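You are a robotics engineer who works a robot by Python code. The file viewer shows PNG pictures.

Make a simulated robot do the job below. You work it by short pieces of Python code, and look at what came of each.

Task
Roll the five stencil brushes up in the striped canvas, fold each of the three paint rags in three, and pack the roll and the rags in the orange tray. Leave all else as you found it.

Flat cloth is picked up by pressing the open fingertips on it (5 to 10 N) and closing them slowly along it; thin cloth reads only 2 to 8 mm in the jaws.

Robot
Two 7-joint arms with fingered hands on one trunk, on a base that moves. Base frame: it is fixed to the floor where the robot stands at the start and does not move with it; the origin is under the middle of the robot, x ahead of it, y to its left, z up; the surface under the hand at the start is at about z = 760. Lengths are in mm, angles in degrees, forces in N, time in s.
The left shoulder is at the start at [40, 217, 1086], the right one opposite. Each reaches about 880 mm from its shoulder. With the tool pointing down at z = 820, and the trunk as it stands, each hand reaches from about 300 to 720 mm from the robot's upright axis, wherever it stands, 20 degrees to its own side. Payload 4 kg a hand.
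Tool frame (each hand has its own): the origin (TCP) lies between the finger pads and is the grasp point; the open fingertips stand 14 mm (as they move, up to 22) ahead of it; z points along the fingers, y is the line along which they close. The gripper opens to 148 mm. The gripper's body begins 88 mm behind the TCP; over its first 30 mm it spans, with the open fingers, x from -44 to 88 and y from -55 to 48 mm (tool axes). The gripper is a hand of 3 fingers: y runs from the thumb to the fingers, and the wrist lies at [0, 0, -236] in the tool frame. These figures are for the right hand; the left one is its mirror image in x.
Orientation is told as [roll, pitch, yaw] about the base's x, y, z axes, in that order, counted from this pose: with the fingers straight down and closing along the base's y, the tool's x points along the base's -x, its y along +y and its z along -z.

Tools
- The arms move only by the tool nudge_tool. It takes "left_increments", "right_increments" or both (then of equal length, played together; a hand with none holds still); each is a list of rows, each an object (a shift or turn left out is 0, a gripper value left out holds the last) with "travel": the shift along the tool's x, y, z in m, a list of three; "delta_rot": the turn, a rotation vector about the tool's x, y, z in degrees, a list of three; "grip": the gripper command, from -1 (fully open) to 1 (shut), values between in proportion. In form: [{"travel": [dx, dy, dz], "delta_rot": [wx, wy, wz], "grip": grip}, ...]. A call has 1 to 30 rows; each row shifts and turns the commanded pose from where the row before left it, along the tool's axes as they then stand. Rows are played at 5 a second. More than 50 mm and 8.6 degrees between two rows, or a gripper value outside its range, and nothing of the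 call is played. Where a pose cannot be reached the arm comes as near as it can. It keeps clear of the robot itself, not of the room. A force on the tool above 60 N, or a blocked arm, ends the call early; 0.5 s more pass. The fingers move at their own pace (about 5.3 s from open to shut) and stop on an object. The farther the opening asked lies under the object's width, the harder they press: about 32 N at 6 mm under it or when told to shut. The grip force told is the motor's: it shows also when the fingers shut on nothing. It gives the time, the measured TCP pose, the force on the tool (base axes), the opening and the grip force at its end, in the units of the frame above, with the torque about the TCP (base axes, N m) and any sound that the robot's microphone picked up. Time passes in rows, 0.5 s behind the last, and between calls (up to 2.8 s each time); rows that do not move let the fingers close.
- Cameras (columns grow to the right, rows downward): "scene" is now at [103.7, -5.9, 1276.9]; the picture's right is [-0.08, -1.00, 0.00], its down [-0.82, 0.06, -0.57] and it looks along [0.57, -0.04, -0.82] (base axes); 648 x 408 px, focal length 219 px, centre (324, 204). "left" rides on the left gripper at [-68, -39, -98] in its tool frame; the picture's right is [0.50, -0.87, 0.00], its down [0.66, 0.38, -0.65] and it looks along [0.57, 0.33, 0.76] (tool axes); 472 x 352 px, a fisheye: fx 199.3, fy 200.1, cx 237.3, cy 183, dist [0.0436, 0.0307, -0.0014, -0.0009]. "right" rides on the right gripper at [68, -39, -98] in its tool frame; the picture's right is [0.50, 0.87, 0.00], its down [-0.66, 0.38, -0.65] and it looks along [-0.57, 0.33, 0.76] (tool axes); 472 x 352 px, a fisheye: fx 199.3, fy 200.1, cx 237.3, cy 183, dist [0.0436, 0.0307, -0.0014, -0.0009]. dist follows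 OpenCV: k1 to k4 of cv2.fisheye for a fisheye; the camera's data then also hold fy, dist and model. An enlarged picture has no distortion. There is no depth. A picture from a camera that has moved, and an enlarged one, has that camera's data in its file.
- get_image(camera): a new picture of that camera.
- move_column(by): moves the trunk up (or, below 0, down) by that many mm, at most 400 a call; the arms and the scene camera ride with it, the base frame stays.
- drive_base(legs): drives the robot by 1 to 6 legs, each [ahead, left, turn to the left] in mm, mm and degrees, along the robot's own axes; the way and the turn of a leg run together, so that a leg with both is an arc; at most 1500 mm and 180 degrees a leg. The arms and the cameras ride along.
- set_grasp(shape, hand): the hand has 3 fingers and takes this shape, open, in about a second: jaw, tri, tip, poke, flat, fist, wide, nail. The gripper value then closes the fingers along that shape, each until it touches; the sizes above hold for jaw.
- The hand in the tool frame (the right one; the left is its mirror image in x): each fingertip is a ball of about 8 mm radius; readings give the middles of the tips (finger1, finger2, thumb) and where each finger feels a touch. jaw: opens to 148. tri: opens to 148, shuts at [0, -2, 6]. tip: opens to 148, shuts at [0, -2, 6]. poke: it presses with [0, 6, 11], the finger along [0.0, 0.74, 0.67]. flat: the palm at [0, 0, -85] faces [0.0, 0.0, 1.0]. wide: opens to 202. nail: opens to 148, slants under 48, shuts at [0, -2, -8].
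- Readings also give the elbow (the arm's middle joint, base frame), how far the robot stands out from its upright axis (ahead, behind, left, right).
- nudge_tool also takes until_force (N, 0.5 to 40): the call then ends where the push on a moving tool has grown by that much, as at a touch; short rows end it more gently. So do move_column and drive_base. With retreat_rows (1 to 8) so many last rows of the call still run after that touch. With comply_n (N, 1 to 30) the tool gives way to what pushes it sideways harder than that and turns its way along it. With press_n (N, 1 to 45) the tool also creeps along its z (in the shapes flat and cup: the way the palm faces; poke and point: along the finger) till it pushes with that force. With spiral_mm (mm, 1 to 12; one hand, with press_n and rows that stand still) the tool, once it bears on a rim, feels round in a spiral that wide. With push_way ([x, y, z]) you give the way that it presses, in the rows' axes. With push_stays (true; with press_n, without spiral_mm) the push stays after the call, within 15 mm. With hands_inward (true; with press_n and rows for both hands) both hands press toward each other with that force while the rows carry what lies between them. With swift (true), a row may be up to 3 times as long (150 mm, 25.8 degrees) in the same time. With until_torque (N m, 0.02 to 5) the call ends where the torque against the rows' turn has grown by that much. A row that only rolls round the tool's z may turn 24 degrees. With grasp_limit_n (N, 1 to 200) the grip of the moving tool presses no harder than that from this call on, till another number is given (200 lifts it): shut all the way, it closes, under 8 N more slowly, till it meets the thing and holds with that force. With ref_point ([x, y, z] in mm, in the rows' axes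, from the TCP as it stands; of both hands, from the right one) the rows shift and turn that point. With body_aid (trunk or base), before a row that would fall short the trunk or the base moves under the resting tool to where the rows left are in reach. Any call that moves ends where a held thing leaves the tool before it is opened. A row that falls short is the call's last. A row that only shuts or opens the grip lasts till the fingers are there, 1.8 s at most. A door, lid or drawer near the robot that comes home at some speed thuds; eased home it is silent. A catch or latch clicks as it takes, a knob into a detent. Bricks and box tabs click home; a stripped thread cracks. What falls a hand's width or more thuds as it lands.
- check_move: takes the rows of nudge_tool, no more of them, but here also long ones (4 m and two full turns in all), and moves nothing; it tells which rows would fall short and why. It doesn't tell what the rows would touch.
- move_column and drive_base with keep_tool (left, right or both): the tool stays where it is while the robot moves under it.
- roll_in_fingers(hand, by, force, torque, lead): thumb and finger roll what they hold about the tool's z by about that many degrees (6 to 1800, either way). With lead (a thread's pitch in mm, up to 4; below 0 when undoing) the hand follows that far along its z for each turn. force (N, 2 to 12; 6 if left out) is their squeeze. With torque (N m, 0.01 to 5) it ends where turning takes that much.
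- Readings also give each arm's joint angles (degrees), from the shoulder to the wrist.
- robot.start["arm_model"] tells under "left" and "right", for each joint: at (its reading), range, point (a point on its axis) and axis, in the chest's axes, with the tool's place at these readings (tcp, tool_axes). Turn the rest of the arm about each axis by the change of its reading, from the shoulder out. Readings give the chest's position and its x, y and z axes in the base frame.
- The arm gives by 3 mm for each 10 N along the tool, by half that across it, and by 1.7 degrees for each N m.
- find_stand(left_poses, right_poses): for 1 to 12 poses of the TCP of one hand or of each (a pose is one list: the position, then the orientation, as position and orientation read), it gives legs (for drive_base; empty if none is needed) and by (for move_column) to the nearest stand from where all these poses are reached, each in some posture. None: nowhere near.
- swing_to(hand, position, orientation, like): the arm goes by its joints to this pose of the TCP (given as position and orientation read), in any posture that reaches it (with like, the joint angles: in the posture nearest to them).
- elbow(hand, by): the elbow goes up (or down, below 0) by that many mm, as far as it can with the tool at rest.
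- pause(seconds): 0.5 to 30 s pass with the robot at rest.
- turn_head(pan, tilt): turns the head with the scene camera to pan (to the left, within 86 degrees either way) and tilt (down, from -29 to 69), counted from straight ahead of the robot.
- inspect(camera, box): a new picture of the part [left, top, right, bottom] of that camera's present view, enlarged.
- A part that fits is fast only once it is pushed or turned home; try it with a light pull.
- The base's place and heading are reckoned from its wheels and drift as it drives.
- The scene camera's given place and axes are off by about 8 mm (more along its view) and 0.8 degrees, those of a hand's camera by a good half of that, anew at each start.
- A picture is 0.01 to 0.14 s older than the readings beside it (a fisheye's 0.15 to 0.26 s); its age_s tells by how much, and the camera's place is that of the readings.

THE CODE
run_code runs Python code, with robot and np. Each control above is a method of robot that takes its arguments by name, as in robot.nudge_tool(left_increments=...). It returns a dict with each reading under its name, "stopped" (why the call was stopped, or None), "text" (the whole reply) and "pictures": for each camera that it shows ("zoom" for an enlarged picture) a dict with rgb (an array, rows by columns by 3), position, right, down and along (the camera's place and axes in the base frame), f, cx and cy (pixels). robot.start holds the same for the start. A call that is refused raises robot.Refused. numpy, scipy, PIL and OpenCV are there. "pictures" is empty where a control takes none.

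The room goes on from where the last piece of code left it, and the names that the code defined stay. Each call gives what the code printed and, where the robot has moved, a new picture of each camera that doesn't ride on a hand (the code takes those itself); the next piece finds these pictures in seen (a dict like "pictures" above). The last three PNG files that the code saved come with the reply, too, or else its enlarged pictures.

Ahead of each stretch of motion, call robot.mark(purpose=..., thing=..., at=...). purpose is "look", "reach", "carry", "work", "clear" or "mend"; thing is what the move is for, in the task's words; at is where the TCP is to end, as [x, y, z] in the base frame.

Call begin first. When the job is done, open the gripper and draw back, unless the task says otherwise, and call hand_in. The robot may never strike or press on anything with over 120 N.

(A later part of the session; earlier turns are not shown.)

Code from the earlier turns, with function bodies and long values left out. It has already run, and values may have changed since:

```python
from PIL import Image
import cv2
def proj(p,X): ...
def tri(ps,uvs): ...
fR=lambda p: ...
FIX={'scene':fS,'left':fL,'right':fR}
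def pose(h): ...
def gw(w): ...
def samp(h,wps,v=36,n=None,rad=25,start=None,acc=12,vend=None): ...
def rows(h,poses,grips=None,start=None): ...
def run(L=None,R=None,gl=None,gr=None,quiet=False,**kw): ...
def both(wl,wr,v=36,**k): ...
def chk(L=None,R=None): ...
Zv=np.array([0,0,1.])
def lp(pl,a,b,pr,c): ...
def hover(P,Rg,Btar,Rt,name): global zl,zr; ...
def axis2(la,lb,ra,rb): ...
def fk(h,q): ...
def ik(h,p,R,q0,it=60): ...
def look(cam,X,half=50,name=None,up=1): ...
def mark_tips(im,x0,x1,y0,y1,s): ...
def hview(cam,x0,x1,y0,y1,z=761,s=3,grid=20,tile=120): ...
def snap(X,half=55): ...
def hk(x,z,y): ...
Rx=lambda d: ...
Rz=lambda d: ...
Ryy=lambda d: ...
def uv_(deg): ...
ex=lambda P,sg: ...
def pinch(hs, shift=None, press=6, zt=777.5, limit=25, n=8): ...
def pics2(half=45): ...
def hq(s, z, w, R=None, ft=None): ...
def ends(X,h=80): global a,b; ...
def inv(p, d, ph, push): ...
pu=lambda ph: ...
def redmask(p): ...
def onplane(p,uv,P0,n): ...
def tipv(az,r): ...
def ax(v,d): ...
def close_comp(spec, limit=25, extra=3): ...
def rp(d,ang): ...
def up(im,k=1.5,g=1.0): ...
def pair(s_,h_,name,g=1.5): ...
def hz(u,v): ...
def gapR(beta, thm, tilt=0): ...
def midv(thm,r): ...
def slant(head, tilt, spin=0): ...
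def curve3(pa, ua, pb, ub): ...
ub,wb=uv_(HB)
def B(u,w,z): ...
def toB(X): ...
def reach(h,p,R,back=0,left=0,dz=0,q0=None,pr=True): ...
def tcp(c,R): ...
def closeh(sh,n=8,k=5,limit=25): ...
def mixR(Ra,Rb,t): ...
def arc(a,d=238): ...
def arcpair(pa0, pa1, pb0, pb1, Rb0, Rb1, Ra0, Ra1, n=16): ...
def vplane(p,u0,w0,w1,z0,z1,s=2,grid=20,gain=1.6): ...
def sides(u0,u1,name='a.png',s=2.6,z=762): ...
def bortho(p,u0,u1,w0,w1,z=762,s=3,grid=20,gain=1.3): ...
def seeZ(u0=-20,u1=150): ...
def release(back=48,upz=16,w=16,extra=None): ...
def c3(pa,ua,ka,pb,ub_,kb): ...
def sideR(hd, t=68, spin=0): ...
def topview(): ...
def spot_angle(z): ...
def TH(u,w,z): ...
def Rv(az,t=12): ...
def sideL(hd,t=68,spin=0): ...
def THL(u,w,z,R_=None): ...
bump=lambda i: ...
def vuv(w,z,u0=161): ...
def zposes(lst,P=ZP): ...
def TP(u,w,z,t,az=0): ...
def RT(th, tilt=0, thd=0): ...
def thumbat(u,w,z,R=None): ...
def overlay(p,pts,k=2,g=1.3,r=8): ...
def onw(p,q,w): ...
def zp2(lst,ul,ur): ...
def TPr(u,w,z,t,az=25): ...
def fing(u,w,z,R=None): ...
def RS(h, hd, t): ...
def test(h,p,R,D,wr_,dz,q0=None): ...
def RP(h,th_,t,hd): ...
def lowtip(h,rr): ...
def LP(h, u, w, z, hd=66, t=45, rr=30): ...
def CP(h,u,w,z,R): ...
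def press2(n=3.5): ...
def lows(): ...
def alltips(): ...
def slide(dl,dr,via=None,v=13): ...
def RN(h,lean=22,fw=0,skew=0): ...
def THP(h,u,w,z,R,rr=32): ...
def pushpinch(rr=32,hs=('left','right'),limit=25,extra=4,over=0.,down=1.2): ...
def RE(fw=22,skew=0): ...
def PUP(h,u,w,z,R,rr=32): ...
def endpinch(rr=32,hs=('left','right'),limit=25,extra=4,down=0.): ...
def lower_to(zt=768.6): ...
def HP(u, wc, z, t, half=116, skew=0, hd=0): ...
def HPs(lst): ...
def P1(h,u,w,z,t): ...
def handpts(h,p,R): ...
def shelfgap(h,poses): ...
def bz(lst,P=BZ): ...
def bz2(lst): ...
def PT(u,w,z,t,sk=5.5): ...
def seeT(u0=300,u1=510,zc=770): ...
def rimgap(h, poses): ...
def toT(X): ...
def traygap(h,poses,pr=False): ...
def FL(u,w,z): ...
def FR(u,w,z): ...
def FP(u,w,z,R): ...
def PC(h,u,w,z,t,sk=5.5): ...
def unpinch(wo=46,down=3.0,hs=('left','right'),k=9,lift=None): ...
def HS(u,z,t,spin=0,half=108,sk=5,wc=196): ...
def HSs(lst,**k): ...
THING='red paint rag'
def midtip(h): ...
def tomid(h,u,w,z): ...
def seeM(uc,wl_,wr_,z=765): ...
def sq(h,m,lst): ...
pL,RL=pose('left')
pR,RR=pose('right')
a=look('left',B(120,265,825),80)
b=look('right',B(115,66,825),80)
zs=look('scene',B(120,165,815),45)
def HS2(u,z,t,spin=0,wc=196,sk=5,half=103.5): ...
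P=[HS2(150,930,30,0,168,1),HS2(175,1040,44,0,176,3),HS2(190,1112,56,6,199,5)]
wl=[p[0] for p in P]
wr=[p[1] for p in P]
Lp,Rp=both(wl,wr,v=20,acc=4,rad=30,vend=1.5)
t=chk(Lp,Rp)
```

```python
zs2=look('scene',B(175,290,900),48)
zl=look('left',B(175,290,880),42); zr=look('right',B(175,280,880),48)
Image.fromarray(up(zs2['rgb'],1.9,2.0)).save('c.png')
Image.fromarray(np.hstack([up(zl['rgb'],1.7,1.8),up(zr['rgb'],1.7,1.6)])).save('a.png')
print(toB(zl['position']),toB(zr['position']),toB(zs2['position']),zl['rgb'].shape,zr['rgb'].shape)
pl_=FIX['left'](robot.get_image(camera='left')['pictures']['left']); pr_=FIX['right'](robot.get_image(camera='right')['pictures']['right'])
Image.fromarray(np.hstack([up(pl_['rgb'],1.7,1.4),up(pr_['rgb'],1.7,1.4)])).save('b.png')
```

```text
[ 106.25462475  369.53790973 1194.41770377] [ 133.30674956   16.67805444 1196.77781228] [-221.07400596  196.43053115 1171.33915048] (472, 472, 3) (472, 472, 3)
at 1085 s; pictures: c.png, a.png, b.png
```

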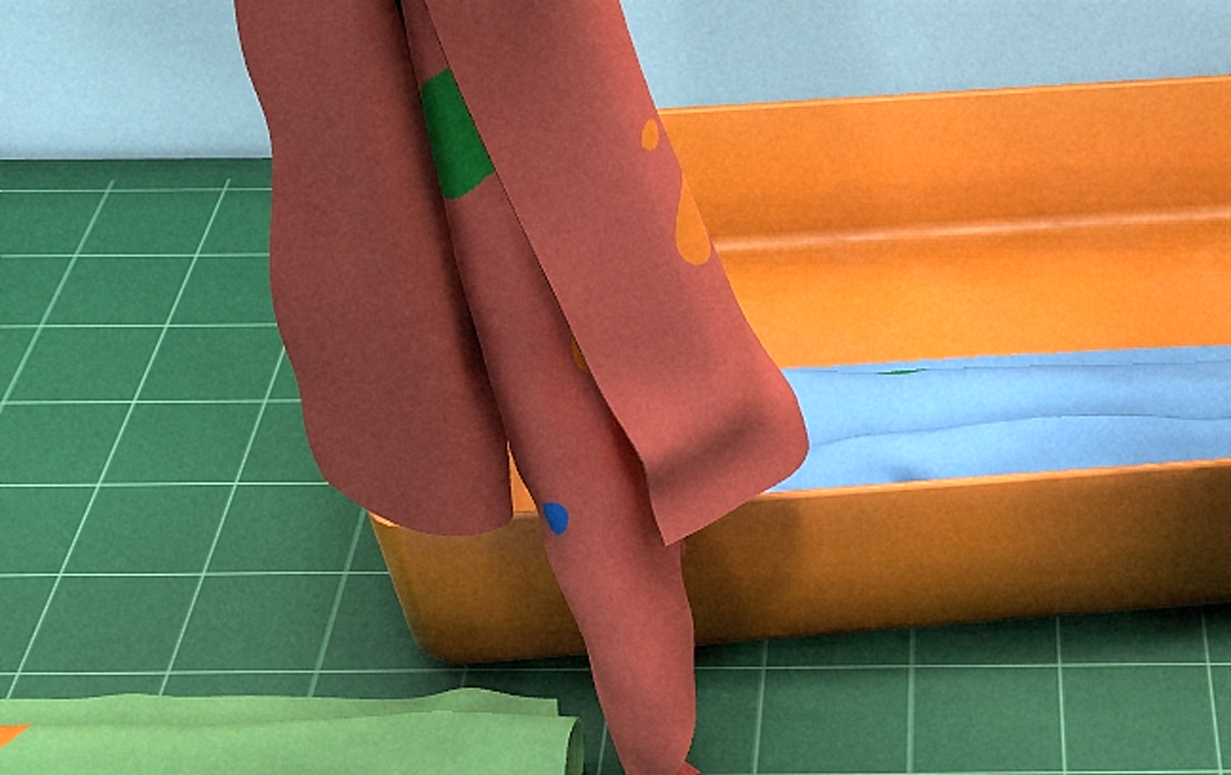

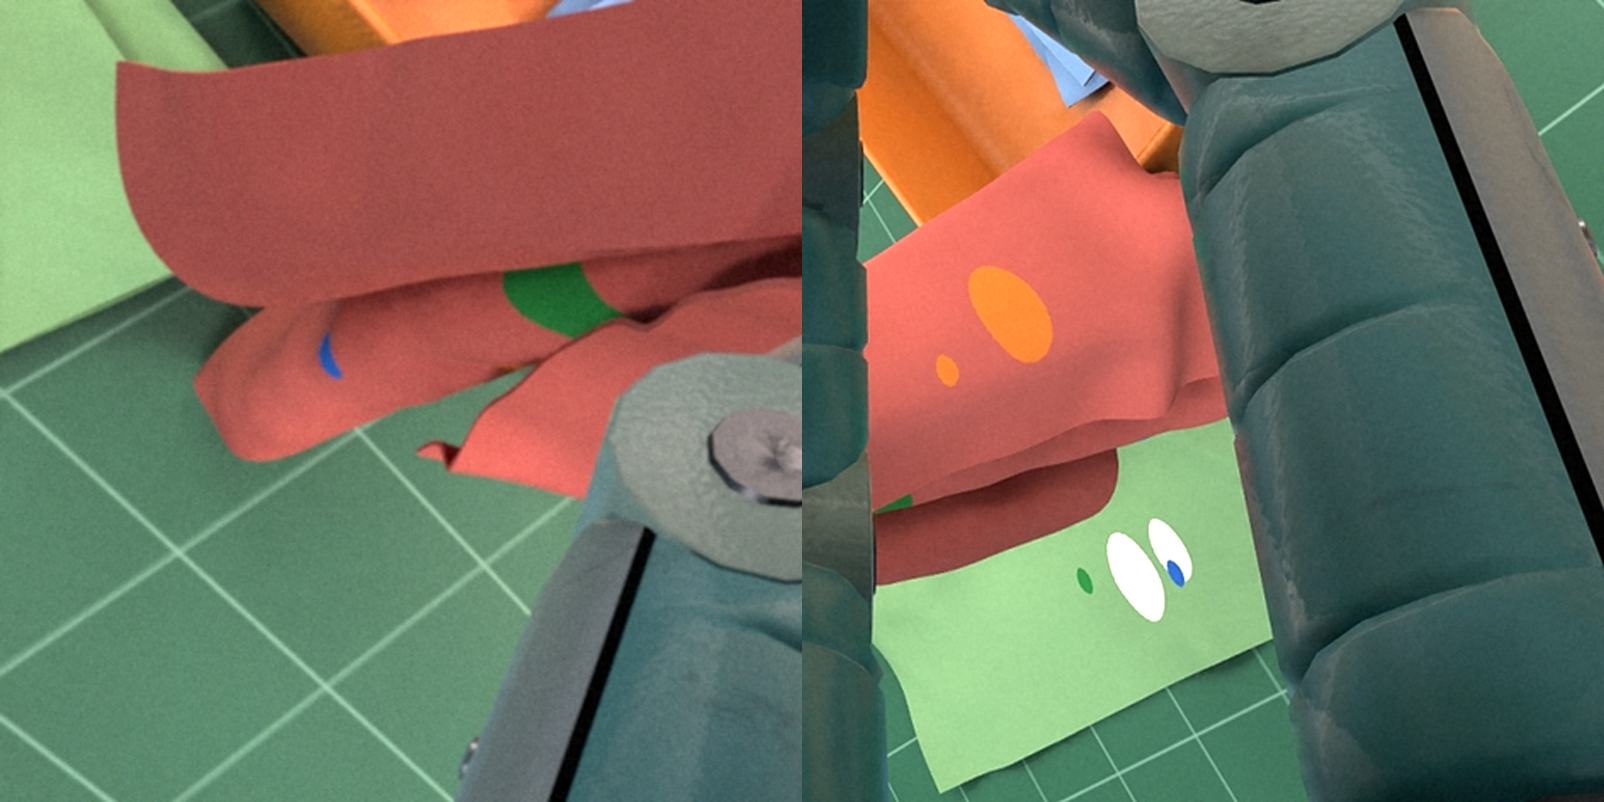

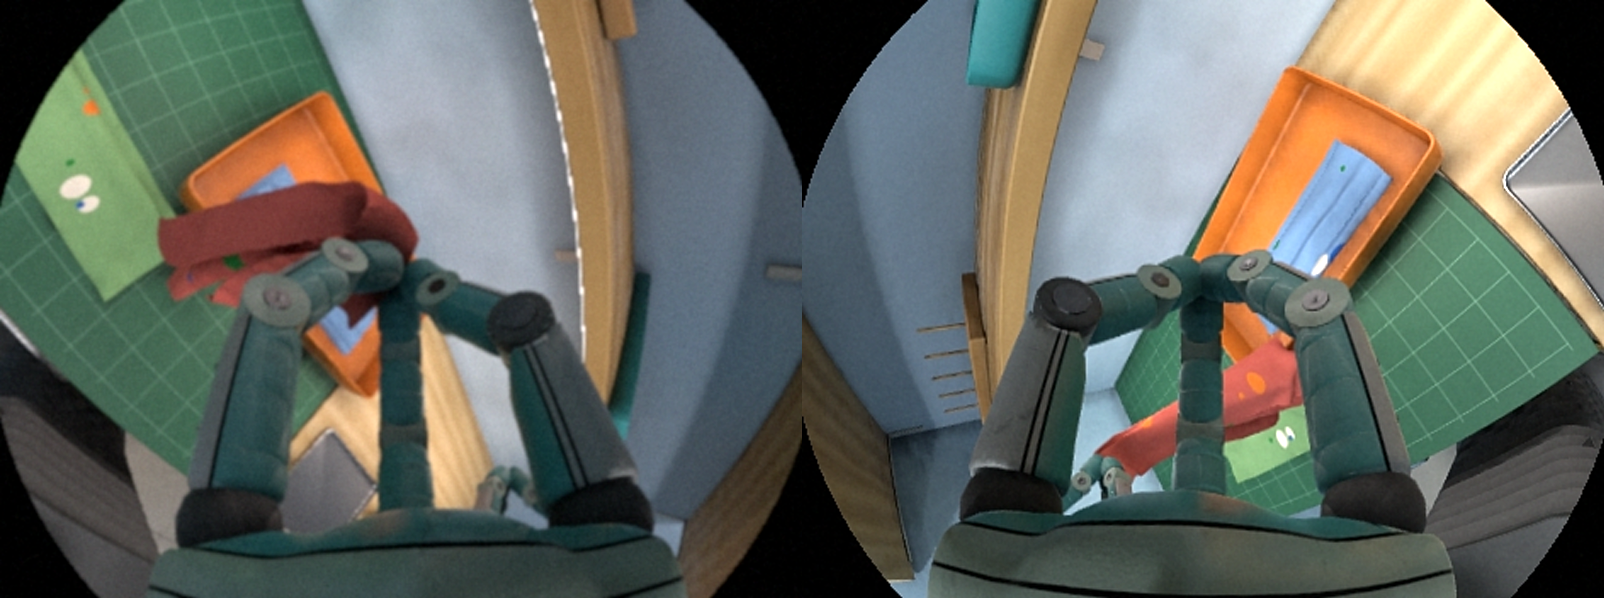

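```python
S=lambda x,y:np.array([x,y])/1.9; Lc=lambda x,y:np.array([x,y])/1.7; Rc=lambda x,y:np.array([x-802,y])/1.7
for nm,ps,uv in [('corner',[zs2,zl],[S(665,546),Lc(416,454)]),('kink',[zs2,zl,zr],[S(643,462),Lc(450,470),Rc(1165,417)]),
                 ('small dot',[zs2,zr],[S(651,135),Rc(947,370)]),('big dot',[zs2,zr],[S(700,228),Rc(1011,313)]),('blue dot',[zs2,zl],[S(556,518),Lc(328,355)]),('green',[zs2,zl],[S(455,135),Lc(560,295)])]:
    X,e=tri(ps,uv); print(nm,toB(X).round(),e)
edge=[(425,0),(455,70),(495,172),(540,265),(580,350),(612,415),(643,462),(652,500),(665,546)]
E=c3(zl,[(460,450),(490,405),(530,365),(580,340),(630,322),(700,297),(780,280)],1.7,zs2,edge,1.9)
E=c3(zr,[(1140-802,418),(1085-802,420),(1000-802,455),(920-802,490)],1.7,zs2,edge,1.9)
low=[(665,546),(720,518),(770,490),(800,465),(808,445)]
E=c3(zl,[(470,474),(520,484),(580,497)],1.7,zs2,[(643,462),(700,430),(765,395),(790,385)],1.9)
```

```text
corner [168. 284. 858.] [array([ 1.5, -1. ]), array([-2.7, -1.1])]
kink [164. 285. 887.] [array([ 1.2, -0.5]), array([-4.7,  1.4]), array([-2. , -1.9])]
small dot [194. 275. 954.] [array([-0.3, -0.4]), array([ 0.5, -0.1])]
big dot [199. 269. 930.] [array([-2.4, -2.8]), array([ 3.6, -0.9])]
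blue dot [166. 311. 868.] [array([ 1. , -0.5]), array([-1.8, -0.8])]
green [181. 317. 961.] [array([-0. ,  0.1]), array([0.1, 0. ])]
[[163.0, 295.0, 917.0], [172.0, 299.0, 919.0], [177.0, 305.0, 936.0], [178.0, 311.0, 965.0], [178.0, 315.0, 988.0], [187.0, 315.0, 989.0], [197.0, 314.0, 987.0]]
[[166.0, 288.0, 891.0], [173.0, 295.0, 902.0], [175.0, 302.0, 929.0], [177.0, 308.0, 953.0]]
[[168.0, 281.0, 887.0], [174.0, 274.0, 887.0], [181.0, 264.0, 888.0]]
at 1085 s; pictures: none, as the robot has not moved
```

```python
pL,RL=pose('left'); pR,RR=pose('right')
def Rroll(hd,t,roll):
    R=RT(hd,t,hd); return ax(R[:,2],roll)@R     # roll>0: thumb toward the right, seen from behind the hand
Rg=Rroll(-10,62,90); print('thumb dir',(Rg@np.array([0,-1,0]))@np.c_[ub,wb,Zv])
RLn=ax(Zv,38)@RT(8,40,2)
tl=(B(178,245,1132)-6*RLn[:,2],RLn)
tr_=(B(92,228,945),Rg)
wl=[(pL+Zv*14,mixR(RL,RLn,.15)),tl]; wr=[(B(150,85,1030),mixR(RR,Rg,.35)),(B(100,160,965),mixR(RR,Rg,.8)),tr_]
Lp,Rp=both(wl,wr,v=24,acc=5,rad=40,vend=1.6)
print(len(Lp),shelfgap('left',Lp),shelfgap('right',Rp),min(handpts('right',*x)[:,2].min() for x in Rp)); t=chk(Lp,Rp)
print('hand gap',min(np.linalg.norm(handpts('left',*a)[:,None]-handpts('right',*b)[None],axis=2).min() for a,b in zip(Lp,Rp)))
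```

```text
thumb dir [-1.73648178e-01 -9.84807753e-01 -3.40672313e-16]
25 105 90 906.848214167855
right hand would fall short: row 23 (row 23: joint 5, 7 at its end (1 is at the shoulder); short by 5.0 mm and 1.0 degrees; another posture of the arm reaches the last pose; with body_aid the robot looks for a place from which the rows are in reach)
left fingertips at the last pose, as now bent (base frame): [[426.0, 513.0, 1129.0], [437.0, 503.0, 1129.0], [440.0, 510.0, 1134.0]]
right fingertips at the last pose, as now bent (base frame): [[357.0, 483.0, 938.0], [363.0, 482.0, 947.0], [359.0, 474.0, 943.0]]
hand gap 80.32880993571632
at 1085 s; pictures: scene
```

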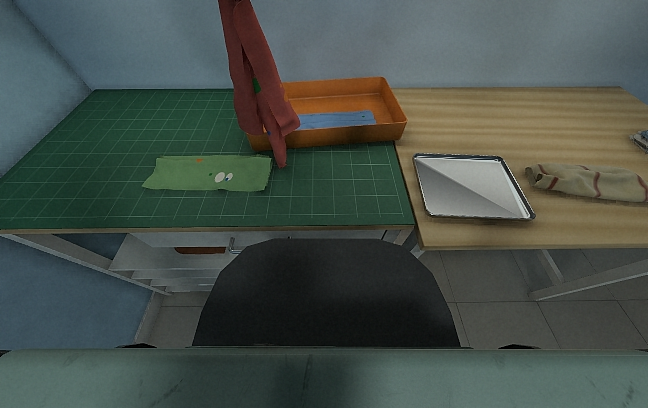

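```python
for (wd,hd,tt,ro) in ((200,0,62,90),(200,8,62,90),(160,5,65,90),(200,0,55,85),(230,10,65,85)):
    Rg=Rroll(hd,tt,ro); zt=Rg[:,2]; tg=B(180,wd-25,912)
    wr=[(B(150,70,1030),mixR(RR,Rg,.35)),(tg-zt*95,Rg),(tg,Rg)]
    RLn=ax(Zv,hd+48)@RT(8,36,2); tl=(B(178,wd,1132)-6*RLn[:,2],RLn)
    print((wd,hd,tt,ro),robot.check_move(right_increments=rows('right',wr))['text'].split('\n')[0][:150],'|',robot.check_move(left_increments=rows('left',[tl]))['text'].split('\n')[0][:120])
    reach('right',*wr[1]); reach('right',*wr[2]); reach('left',*tl)
```

```text
(200, 0, 62, 90) right hand would fall short: row 2, 3 (row 2: joint 4, 5, 7 at its end (1 is at the shoulder); short by 5.0 mm and 2.0 degrees; another posture of the | left hand would fall short: row 1 (row 1: the arm would meet the other arm; short by 34.0 mm and 15.0 degrees; another p
right [ 96. 175. 957.] err 7.3 3.4 q [ 123.    9.  -94.  140. -161.  132.  169.] elbow(chest) [ 342. -246.  199.]
right [180. 175. 912.] err 11.0 6.1 q [ 118.   13. -105.  128. -161.  112.  169.] elbow(chest) [ 358. -271.  165.]
left [ 176.  197. 1137.] err 0.0 0.0 q [ 147.  -12. -122.   56. -103.  129.   58.] elbow(chest) [237. 113. 289.]
(200, 8, 62, 90) right hand would fall short: row 2, 3 (row 2: joint 4 at its end (1 is at the shoulder); short by 70.0 mm and 29.0 degrees; another posture of the arm | left hand would fall short: row 1 (row 1: the arm would meet the other arm; short by 44.0 mm and 23.0 degrees; another p
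right [ 97. 163. 957.] err 18.3 4.2 q [ 122.   14.  -95.  141. -161.  123.  167.] elbow(chest) [ 344. -276.  190.]
right [180. 175. 912.] err 10.2 5.6 q [ 118.   18. -106.  131. -161.  102.  169.] elbow(chest) [ 353. -304.  161.]
left [ 176.  197. 1137.] err 0.0 0.0 q [ 146.  -17. -128.   48. -105.  137.   54.] elbow(chest) [242.  88. 275.]
(160, 5, 65, 90) right hand would fall short: row 2, 3 (row 2: joint 4 at its end (1 is at the shoulder); short by 81.0 mm and 39.0 degrees; another posture of the arm | left hand would fall short: row 1 (row 1: the arm would meet the other arm; short by 80.0 mm and 29.0 degrees; the last 
right [ 94. 127. 952.] err 33.3 7.7 q [ 124.   15.  -98.  141. -160.  124.  169.] elbow(chest) [ 335. -285.  200.]
right [180. 135. 912.] err 15.3 8.3 q [ 120.   23. -108.  134. -161.  102.  169.] elbow(chest) [ 340. -335.  167.]
left [ 176.  157. 1137.] err 0.7 0.2 q [ 137.  -20. -106.   37. -146.  161.   34.] elbow(chest) [267.  64. 241.]
(200, 0, 55, 85) every row is in reach | left hand would fall short: row 1 (row 1: the arm would meet the other arm; short by 34.0 mm and 15.0 degrees; another p
right [102. 175. 966.] err 0.0 0.0 q [ 123.   12.  -92.  137. -155.  126.  164.] elbow(chest) [ 341. -263.  197.]
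right [180. 175. 912.] err 0.0 0.0 q [ 117.   14. -105.  128. -161.  111.  166.] elbow(chest) [ 361. -276.  157.]
left [ 176.  197. 1137.] err 0.0 0.0 q [ 147.  -12. -122.   56. -103.  129.   58.] elbow(chest) [237. 113. 289.]
(230, 10, 65, 85) right hand would fall short: row 2, 3 (row 2: joint 4 at its end (1 is at the shoulder); short by 94.0 mm and 31.0 degrees; another posture of the arm | every row is in reach
right [ 95. 190. 952.] err 15.1 4.6 q [ 125.    9.  -99.  141. -161.  119.  169.] elbow(chest) [ 336. -247.  207.]
right [180. 205. 912.] err 11.9 6.7 q [ 120.   13. -109.  129. -161.   99.  169.] elbow(chest) [ 352. -268.  178.]
left [ 176.  227. 1137.] err 0.0 0.0 q [ 147.  -12. -128.   54. -104.  135.   58.] elbow(chest) [241. 115. 286.]
at 1085 s; pictures: scene
```

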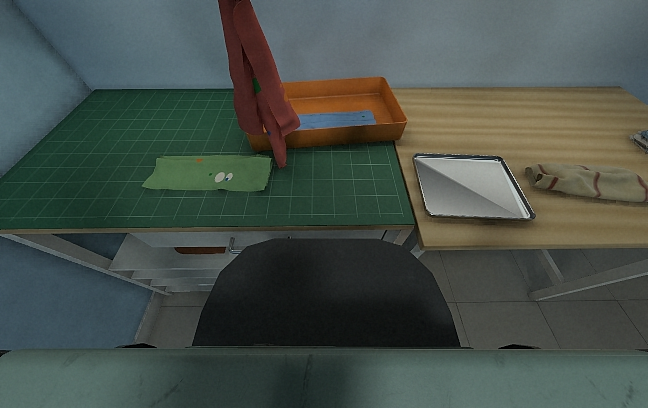

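```python
Rg=Rroll(-6,55,76); zt=Rg[:,2]; tg=B(185,218,912)
RLn=ax(Zv,42)@RT(8,40,2); tl=(B(176,245,1132)-6*RLn[:,2],RLn)
wl=[(pL+Zv*14,mixR(RL,RLn,.12)),tl]; wr=[(B(150,85,1030),mixR(RR,Rg,.35)),(B(105,160,978),mixR(RR,Rg,.8)),(tg-zt*92,Rg)]
Lp,Rp=both(wl,wr,v=23,acc=5,rad=40,vend=1.6)
print(len(Lp),shelfgap('left',Lp),shelfgap('right',Rp)); t=chk(Lp,Rp)
print('hand gap',min(np.linalg.norm(handpts('left',*a)[:,None]-handpts('right',*b)[None],axis=2).min() for a,b in zip(Lp,Rp)))
robot.mark(purpose='mend',thing=THING,at=[float(x) for x in wr[-1][0]])
if 'every row' in t:
    r=run(Lp,Rp,gr=gw(26)); alltips()
    zs2=look('scene',B(175,235,910),48)
    zl=look('left',B(175,235,890),45); zr=look('right',B(180,225,910),85)
    Image.fromarray(up(zs2['rgb'],1.9,2.0)).save('c.png')
    Image.fromarray(np.hstack([up(zl['rgb'],1.7,1.6),up(zr['rgb'],1.7,1.5)])).save('a.png')
```

```text
22 105 91
every row is in reach
left fingertips at the last pose, as now bent (base frame): [[423.0, 511.0, 1129.0], [436.0, 502.0, 1129.0], [438.0, 510.0, 1134.0]]
right fingertips at the last pose, as now bent (base frame): [[373.0, 482.0, 957.0], [380.0, 485.0, 965.0], [378.0, 475.0, 963.0]]
hand gap 74.29846551420604
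left [433.2, 504.2, 1136.8] [-40.1, 3.8, 147.1] F [-1.1, -1.6, -2.0] w 0.0 gf 25.4 tips [[-14.3, 4.1, 5.8], [1.2, 5.4, 6.0], [0.1, -3.3, 6.4]]
right [373.5, 479.4, 964.8] [-18.7, -53.0, 25.3] F [0.0, -2.7, 2.5] w 26.4 gf 0.1 tips [[19.1, 11.3, 5.4], [-17.7, 10.0, 6.0], [0.3, -21.4, 6.7]]
 t 1090.2 stopped None {"left joints allow a turn about the tool's z of": [230.0, -110.0], "right joints allow a turn about the tool's z of": [20.0, -360.0]}
left [[163.0, 252.0, 1129.0], [174.0, 241.0, 1129.0], [178.0, 247.0, 1134.0]]
right [[104.0, 234.0, 944.0], [125.0, 239.0, 974.0], [117.0, 205.0, 965.0]]
at 1090 s; pictures: scene, c.png, a.png
```

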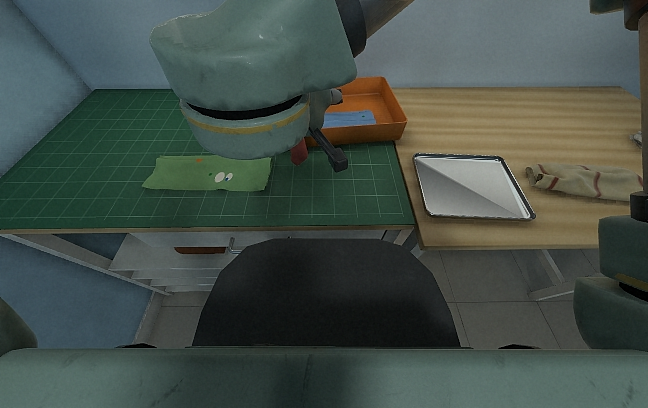

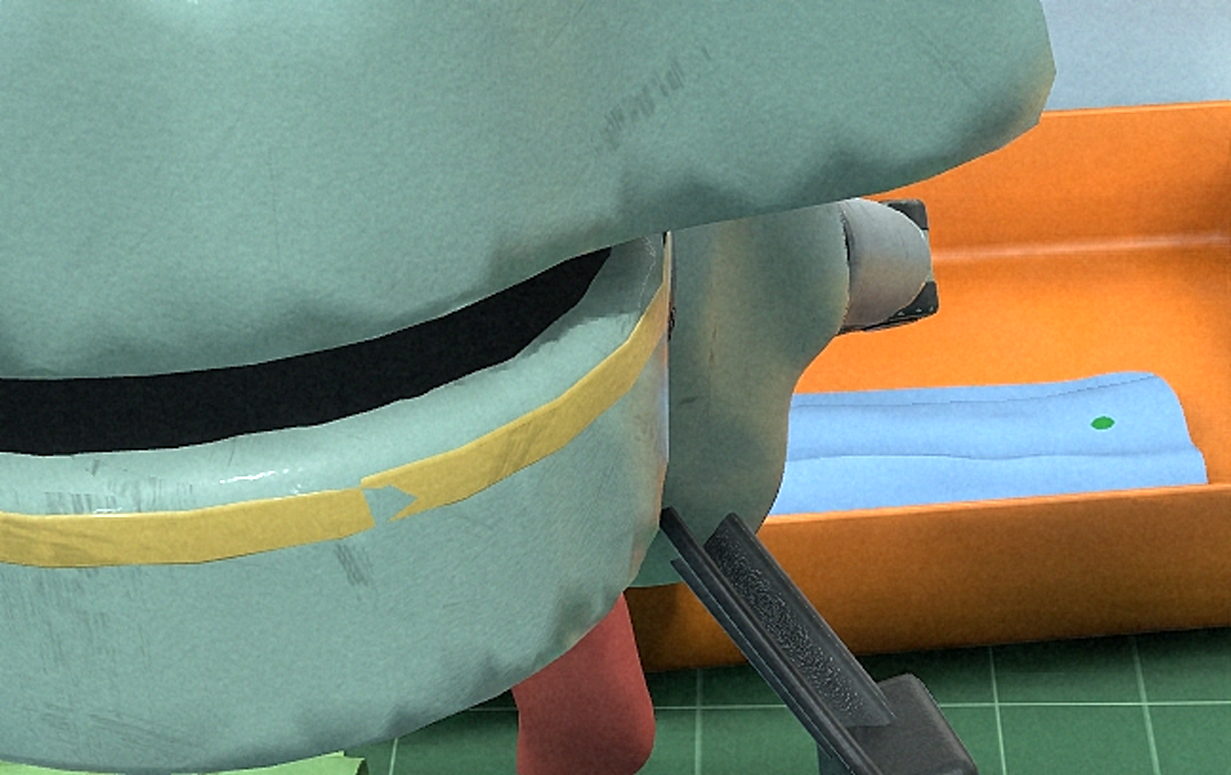

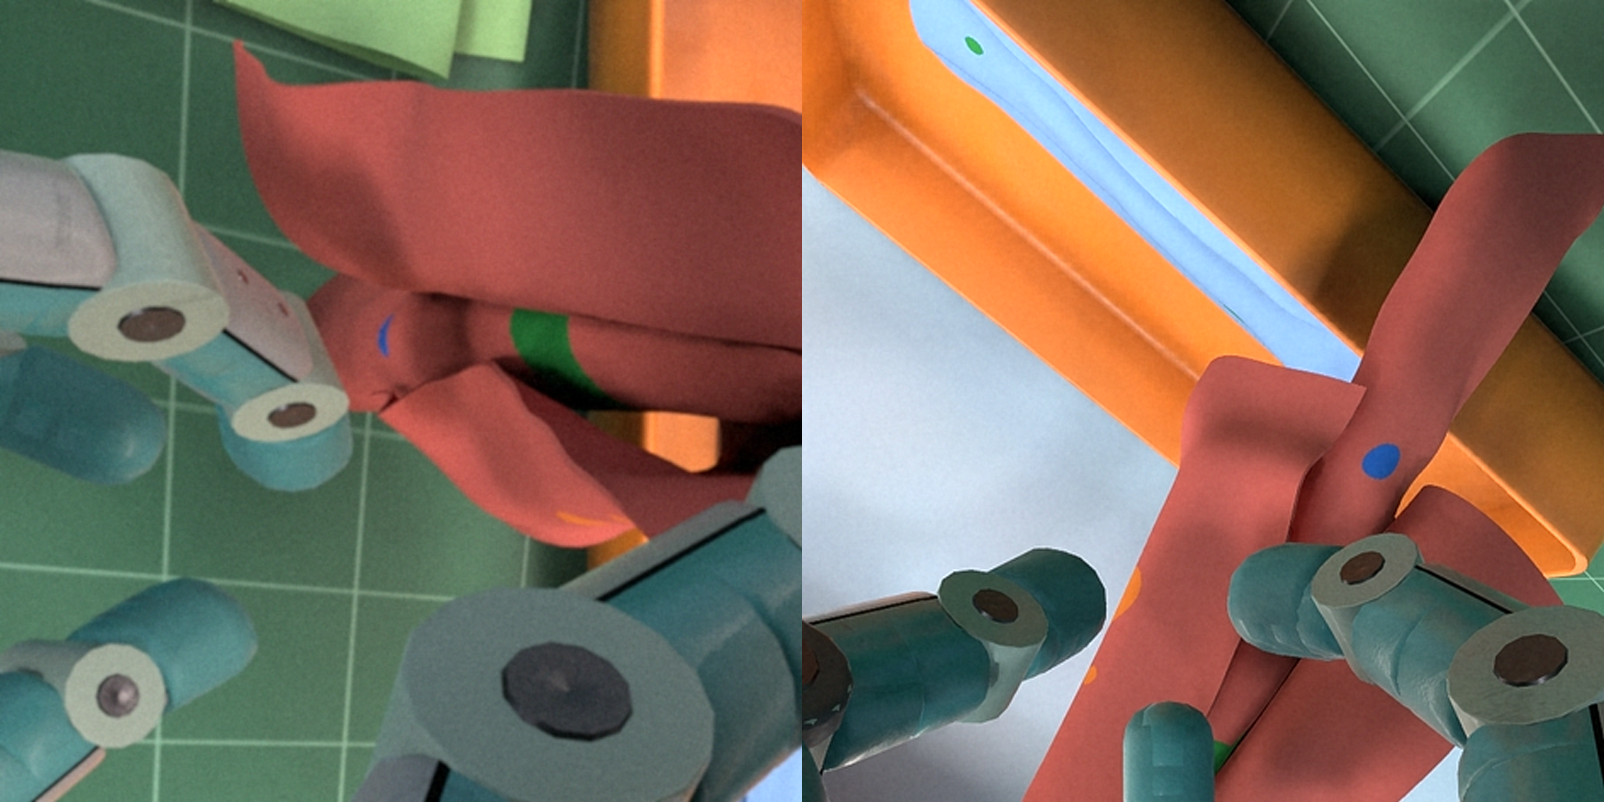

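```python
X,e=tri([zl,zr],[Lc(378,413),Rc(1365,387)]); print('corner',toB(X).round(),e)
X,e=tri([zl,zr],[Lc(385,338),Rc(1381,461)]); print('blue dot',toB(X).round(),e)
X,e=tri([zl,zr],[Lc(575,517),Rc(1135,592)]); print('big dot',toB(X).round(),e)
edgeL=[(378,413),(420,385),(470,366),(497,365),(540,395),(590,420),(650,455),(700,472)]
E=c3(zr,[(x-802,y) for x,y in [(1345,425),(1310,468),(1296,505),(1288,545),(1235,655),(1210,715)]],1.7,zl,edgeL,1.7)
lowL=[(378,413),(430,455),(480,505),(520,535),(560,548),(600,543),(635,528)]
E=c3(zr,[(x-802,y) for x,y in [(1330,378),(1290,368),(1250,358),(1220,356),(1195,385)]],1.7,zl,lowL,1.7)
zl2=look('left',B(165,228,905),26); zr2=look('right',B(165,228,900),45)
Image.fromarray(np.hstack([up(zl2['rgb'],1.7,1.8),up(zr2['rgb'],1.7,1.6)])).save('a.png')
```

```text
corner [160. 241. 875.] [array([-2.3, -6.1]), array([-5.2, -2.3])]
blue dot [159. 256. 886.] [array([-0.8, -1.9]), array([-1.5, -0.7])]
big dot [185. 230. 946.] [array([-0.3, -1.4]), array([-1. , -0.4])]
[[170.0, 248.0, 880.0], [187.0, 252.0, 887.0], [159.0, 245.0, 909.0], [166.0, 252.0, 915.0], [162.0, 255.0, 947.0], [158.0, 256.0, 963.0]]
[[165.0, 236.0, 877.0], [175.0, 228.0, 877.0], [185.0, 220.0, 877.0], [194.0, 214.0, 878.0], [215.0, 216.0, 880.0]]
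at 1090 s; pictures: a.png
```

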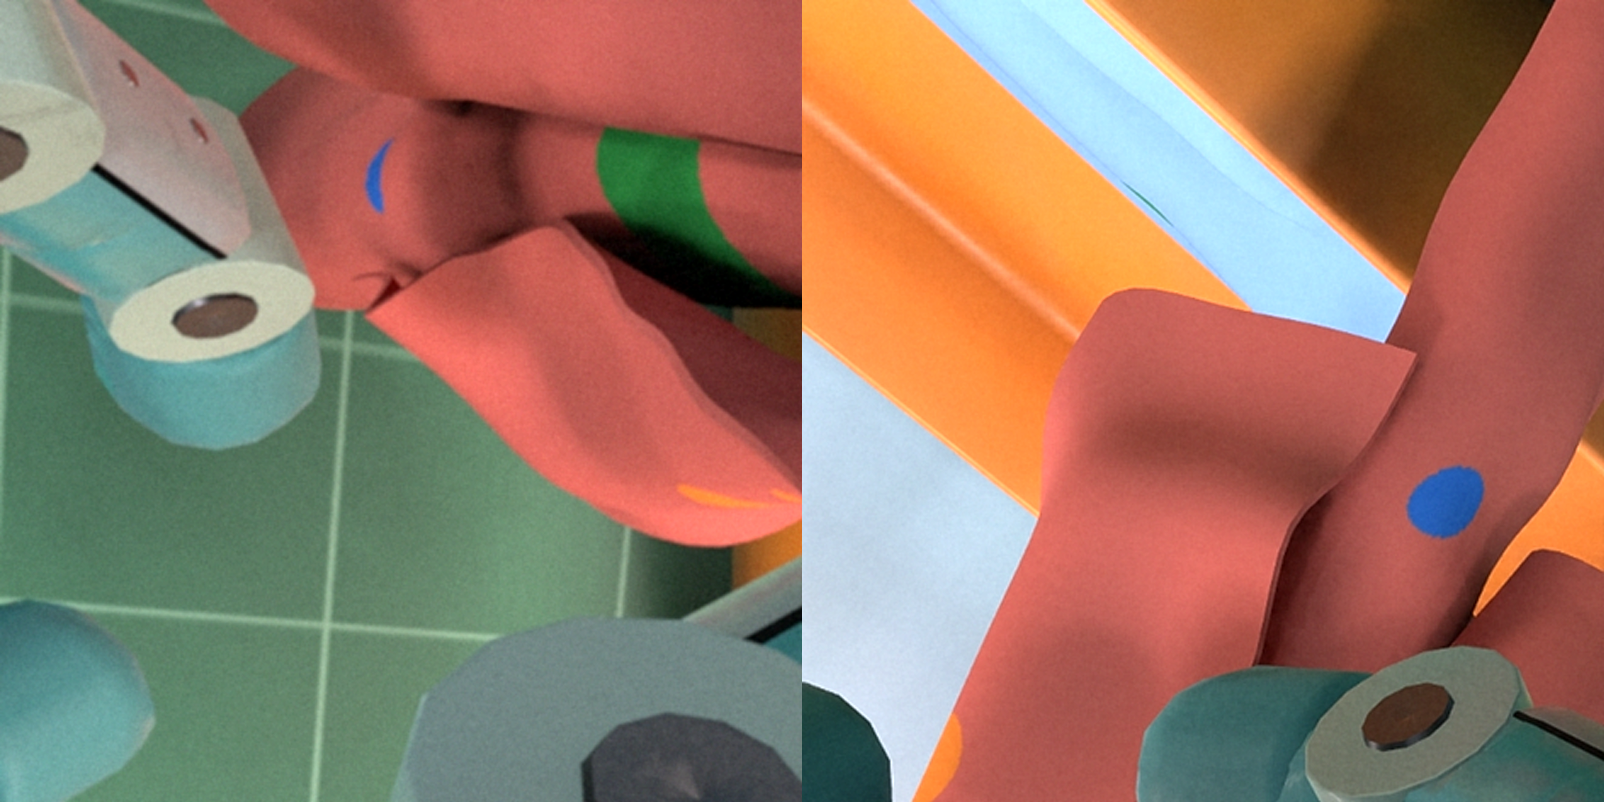

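```python
pR,RR=pose('right')
Rg=Rroll(-12,55,76)
def AX(u,w,z,R): return (B(u,w,z)-6*R[:,2],R)
wr=[AX(122,240,930,Rg),AX(133,246,908,Rg)]
Rp=samp('right',wr,v=12,acc=4,rad=12); t=chk(R=Rp)
robot.mark(purpose='mend',thing=THING,at=[float(x) for x in wr[-1][0]])
def seeA(c=(165,240,905)):
    a=look('left',B(*c),30); b=look('right',B(*c),70)
    Image.fromarray(np.hstack([up(a['rgb'],1.7,1.7),up(b['rgb'],1.7,1.5)])).save('a.png'); return a,b
if 'every row' in t:
    r=run(R=Rp); alltips(); zl,zr=seeA()
```

```text
every row is in reach
right fingertips at the last pose, as now bent (base frame): [[381.0, 508.0, 890.0], [403.0, 515.0, 920.0], [395.0, 481.0, 912.0]]
right [388.1, 502.0, 911.9] [-19.2, -52.7, 20.0] F [1.2, -2.9, 2.6] w 26.4 gf 0.0 tips [[19.1, 11.3, 5.4], [-17.7, 10.0, 6.0], [0.3, -21.4, 6.7]]
 t 1092.4 stopped None {"right joints allow a turn about the tool's z of": [10.0, -140.0]}
left [[164.0, 252.0, 1128.0], [175.0, 241.0, 1129.0], [178.0, 247.0, 1134.0]]
right [[122.0, 255.0, 891.0], [144.0, 258.0, 921.0], [132.0, 225.0, 912.0]]
at 1093 s; pictures: scene, a.png
```

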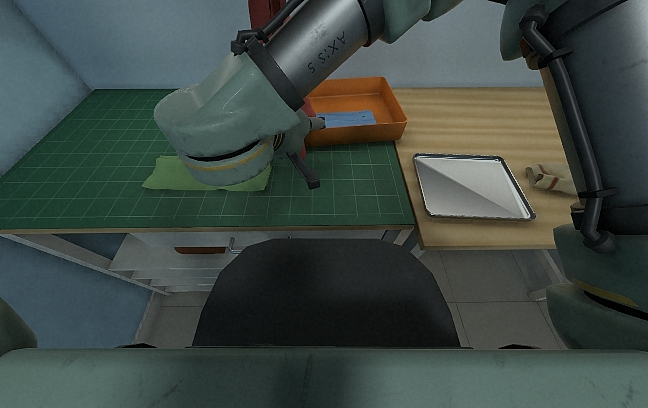

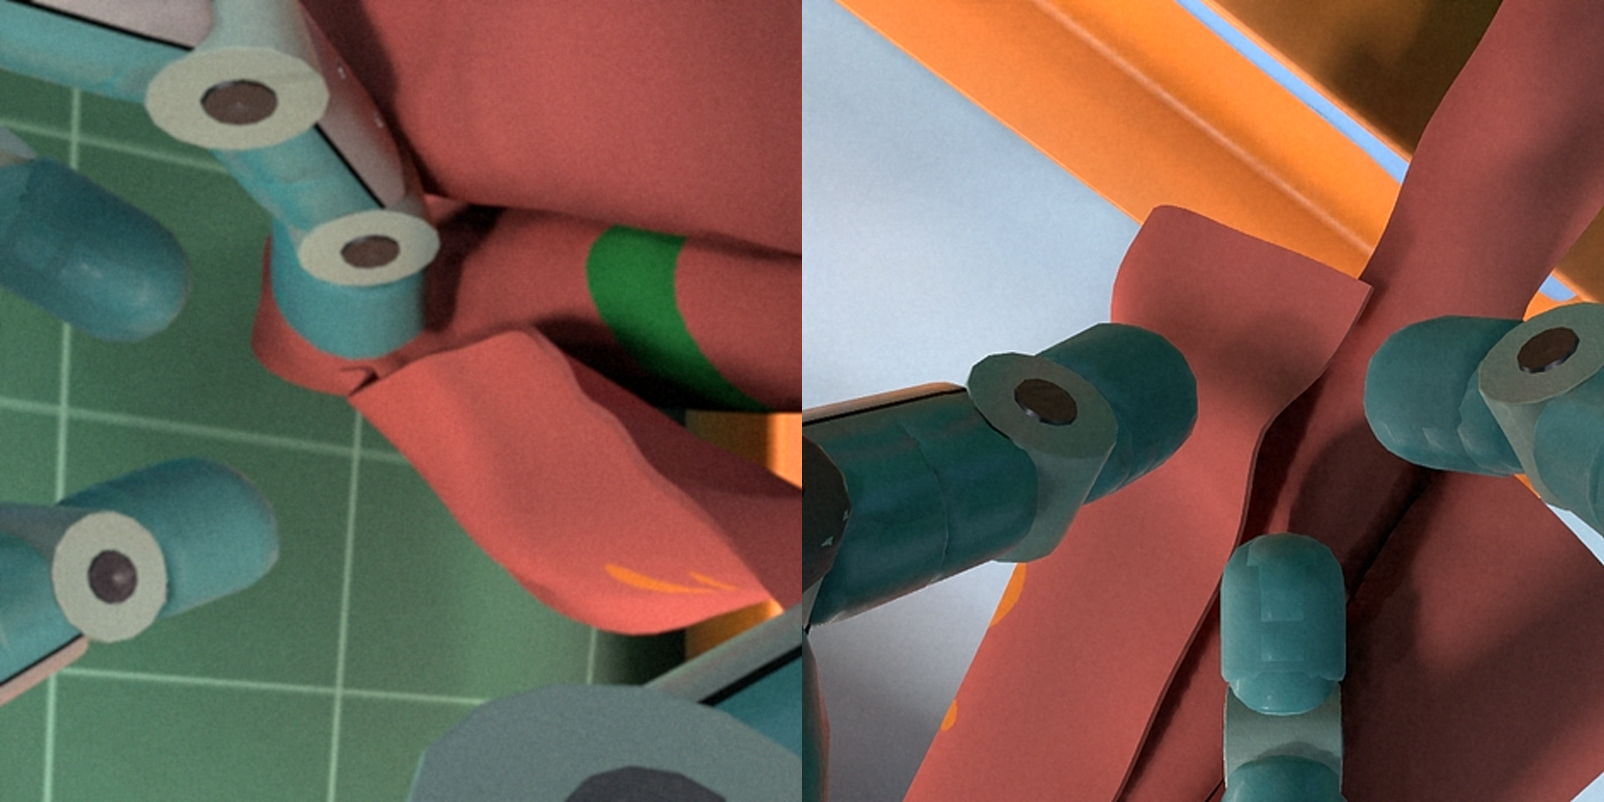

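```python
X,e=tri([zl,zr],[Lc(350,394),Rc(1372,287)]); print('corner',toB(X).round(),e)
edgeR=[(x-802,y) for x,y in [(1372,287),(1340,345),(1300,392),(1265,430),(1250,480),(1235,545),(1205,610),(1160,705),(1118,800)]]
E=c3(zl,[(385,377),(420,360),(450,347),(480,337),(520,329),(570,375),(620,430),(690,505)],1.7,zr,edgeR,1.7)
im=up(zl['rgb'],1.7,1.7).copy(); im2=up(zr['rgb'],1.7,1.5).copy()
for z_ in (880,890,900,910,920,930,940,950):
    for w_,col in ((240,(255,255,0)),(250,(0,255,255))):
        for I,p in ((im,zl),(im2,zr)):
            uv=proj(p,B(160,w_,z_))[0]*1.7; cv2.circle(I,(int(uv[0]),int(uv[1])),3,col,-1)
Image.fromarray(np.hstack([im,im2])).save('a.png')
```

```text
corner [157. 244. 875.] [array([-1.3, -7.5]), array([-6.1, -3.5])]
[[159.0, 247.0, 891.0], [158.0, 251.0, 919.0], [157.0, 254.0, 938.0], [158.0, 257.0, 951.0], [160.0, 259.0, 959.0], [186.0, 251.0, 886.0], [190.0, 248.0, 899.0], [200.0, 244.0, 899.0]]
at 1093 s; pictures: a.png
```

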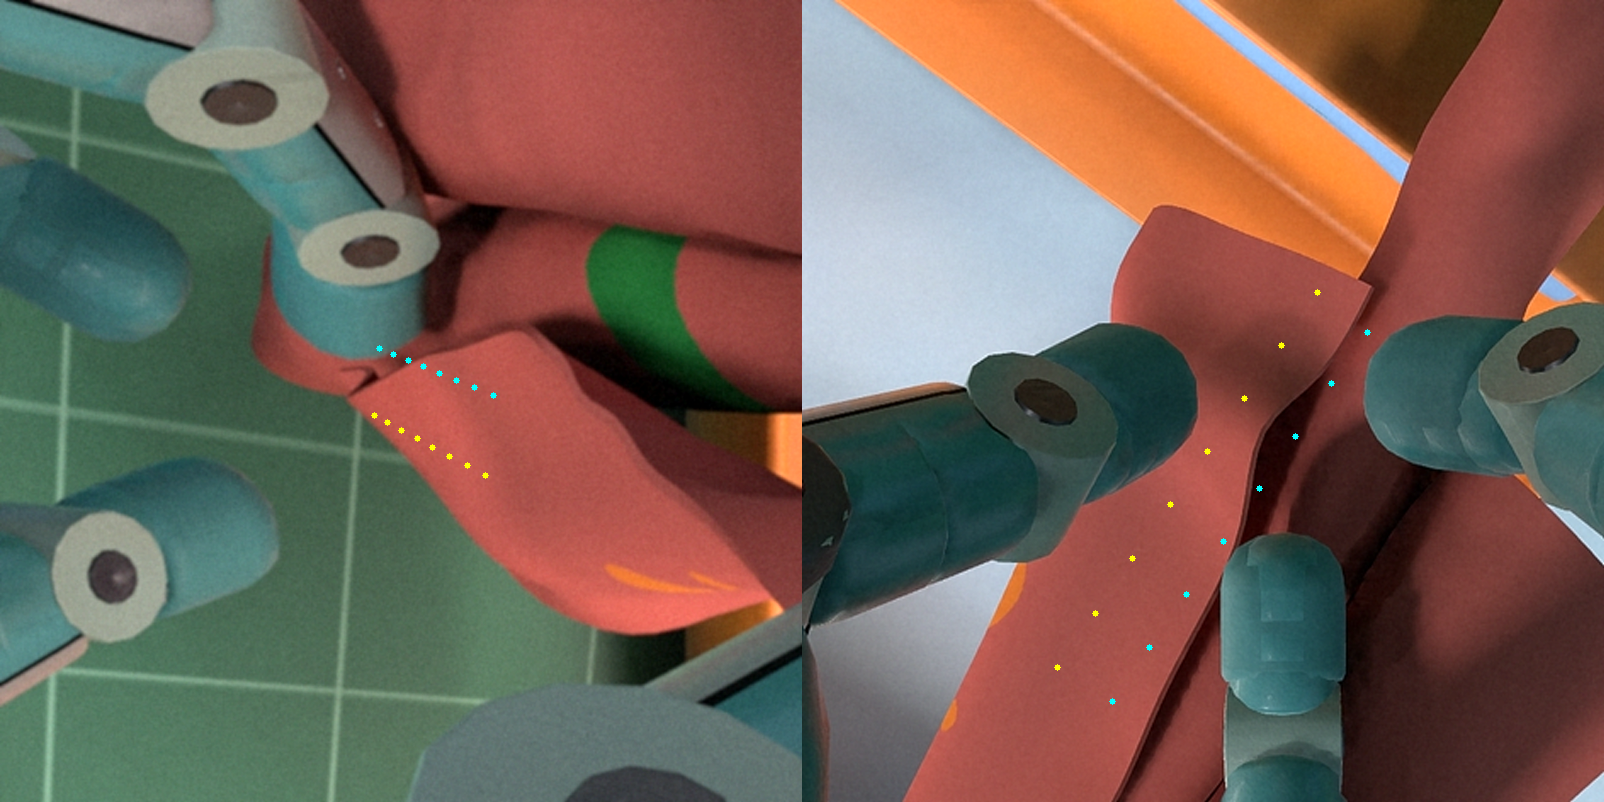

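```python
wr=[AX(140,248.5,907,Rg),AX(158,248.5,906,Rg),AX(176,245,905,Rg)]
Rp=samp('right',wr,v=6,acc=2,rad=6); t=chk(R=Rp)
robot.mark(purpose='mend',thing=THING,at=[float(x) for x in wr[-1][0]])
if 'every row' in t:
    r=run(R=Rp); alltips(); zl,zr=seeA((178,240,905))
```

```text
every row is in reach
right fingertips at the last pose, as now bent (base frame): [[424.0, 514.0, 887.0], [445.0, 520.0, 916.0], [437.0, 486.0, 908.0]]
right [430.3, 506.8, 907.2] [-19.1, -52.1, 19.9] F [0.8, -2.9, 2.6] w 26.4 gf 0.1 tips [[19.1, 11.3, 5.4], [-17.7, 10.0, 6.0], [0.3, -21.4, 6.7]]
 t 1095.1 stopped None {"right joints allow a turn about the tool's z of": [10.0, -150.0]}
left [[164.0, 252.0, 1128.0], [175.0, 241.0, 1129.0], [178.0, 247.0, 1134.0]]
right [[164.0, 253.0, 887.0], [187.0, 257.0, 916.0], [175.0, 224.0, 907.0]]
at 1095 s; pictures: scene, a.png
```

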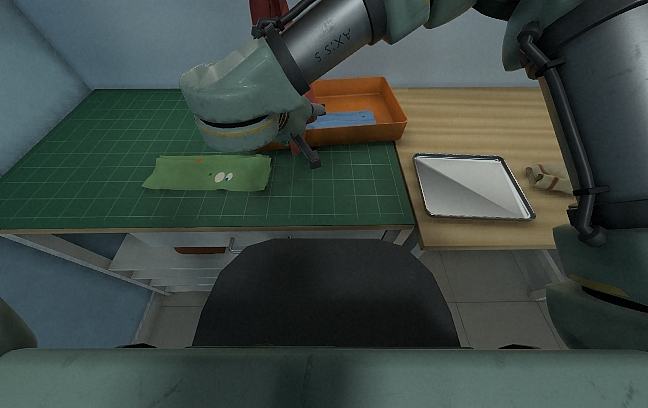

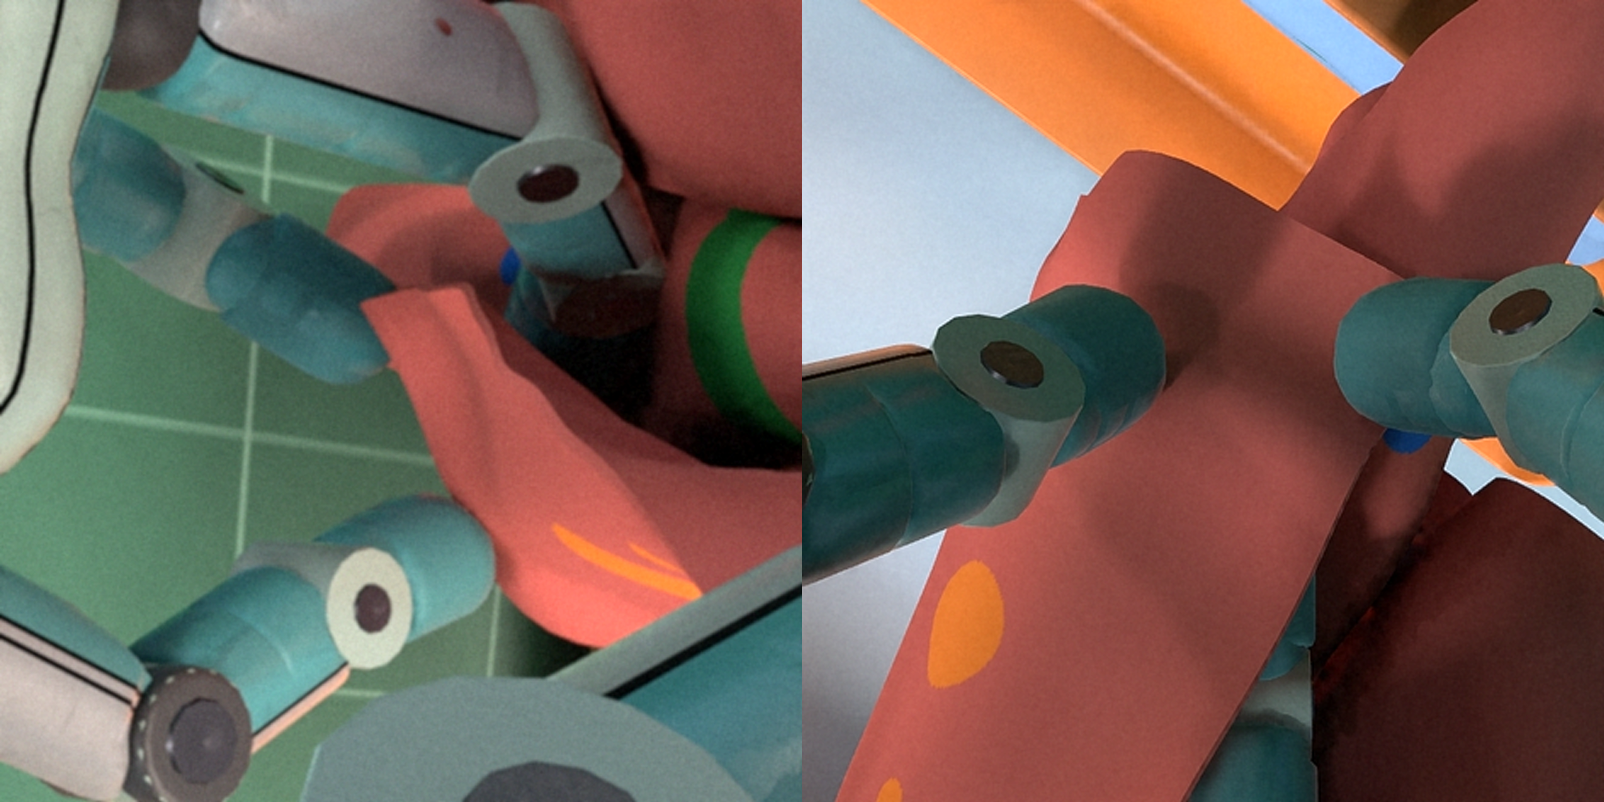

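```python
a,b=seeA((168,245,900))
zs=look('scene',B(170,245,960),110)
Image.fromarray(up(zs['rgb'],2,1.7)).save('c.png')
Image.fromarray(np.hstack([up(robot.get_image(camera='left')['pictures']['left']['rgb'],1.6,1.4),up(robot.get_image(camera='right')['pictures']['right']['rgb'],1.6,1.4)])).save('b.png')
alltips()
```

```text
left [[164.0, 252.0, 1128.0], [175.0, 241.0, 1129.0], [178.0, 247.0, 1134.0]]
right [[164.0, 253.0, 887.0], [187.0, 257.0, 916.0], [175.0, 224.0, 907.0]]
at 1095 s; pictures: a.png, c.png, b.png
```

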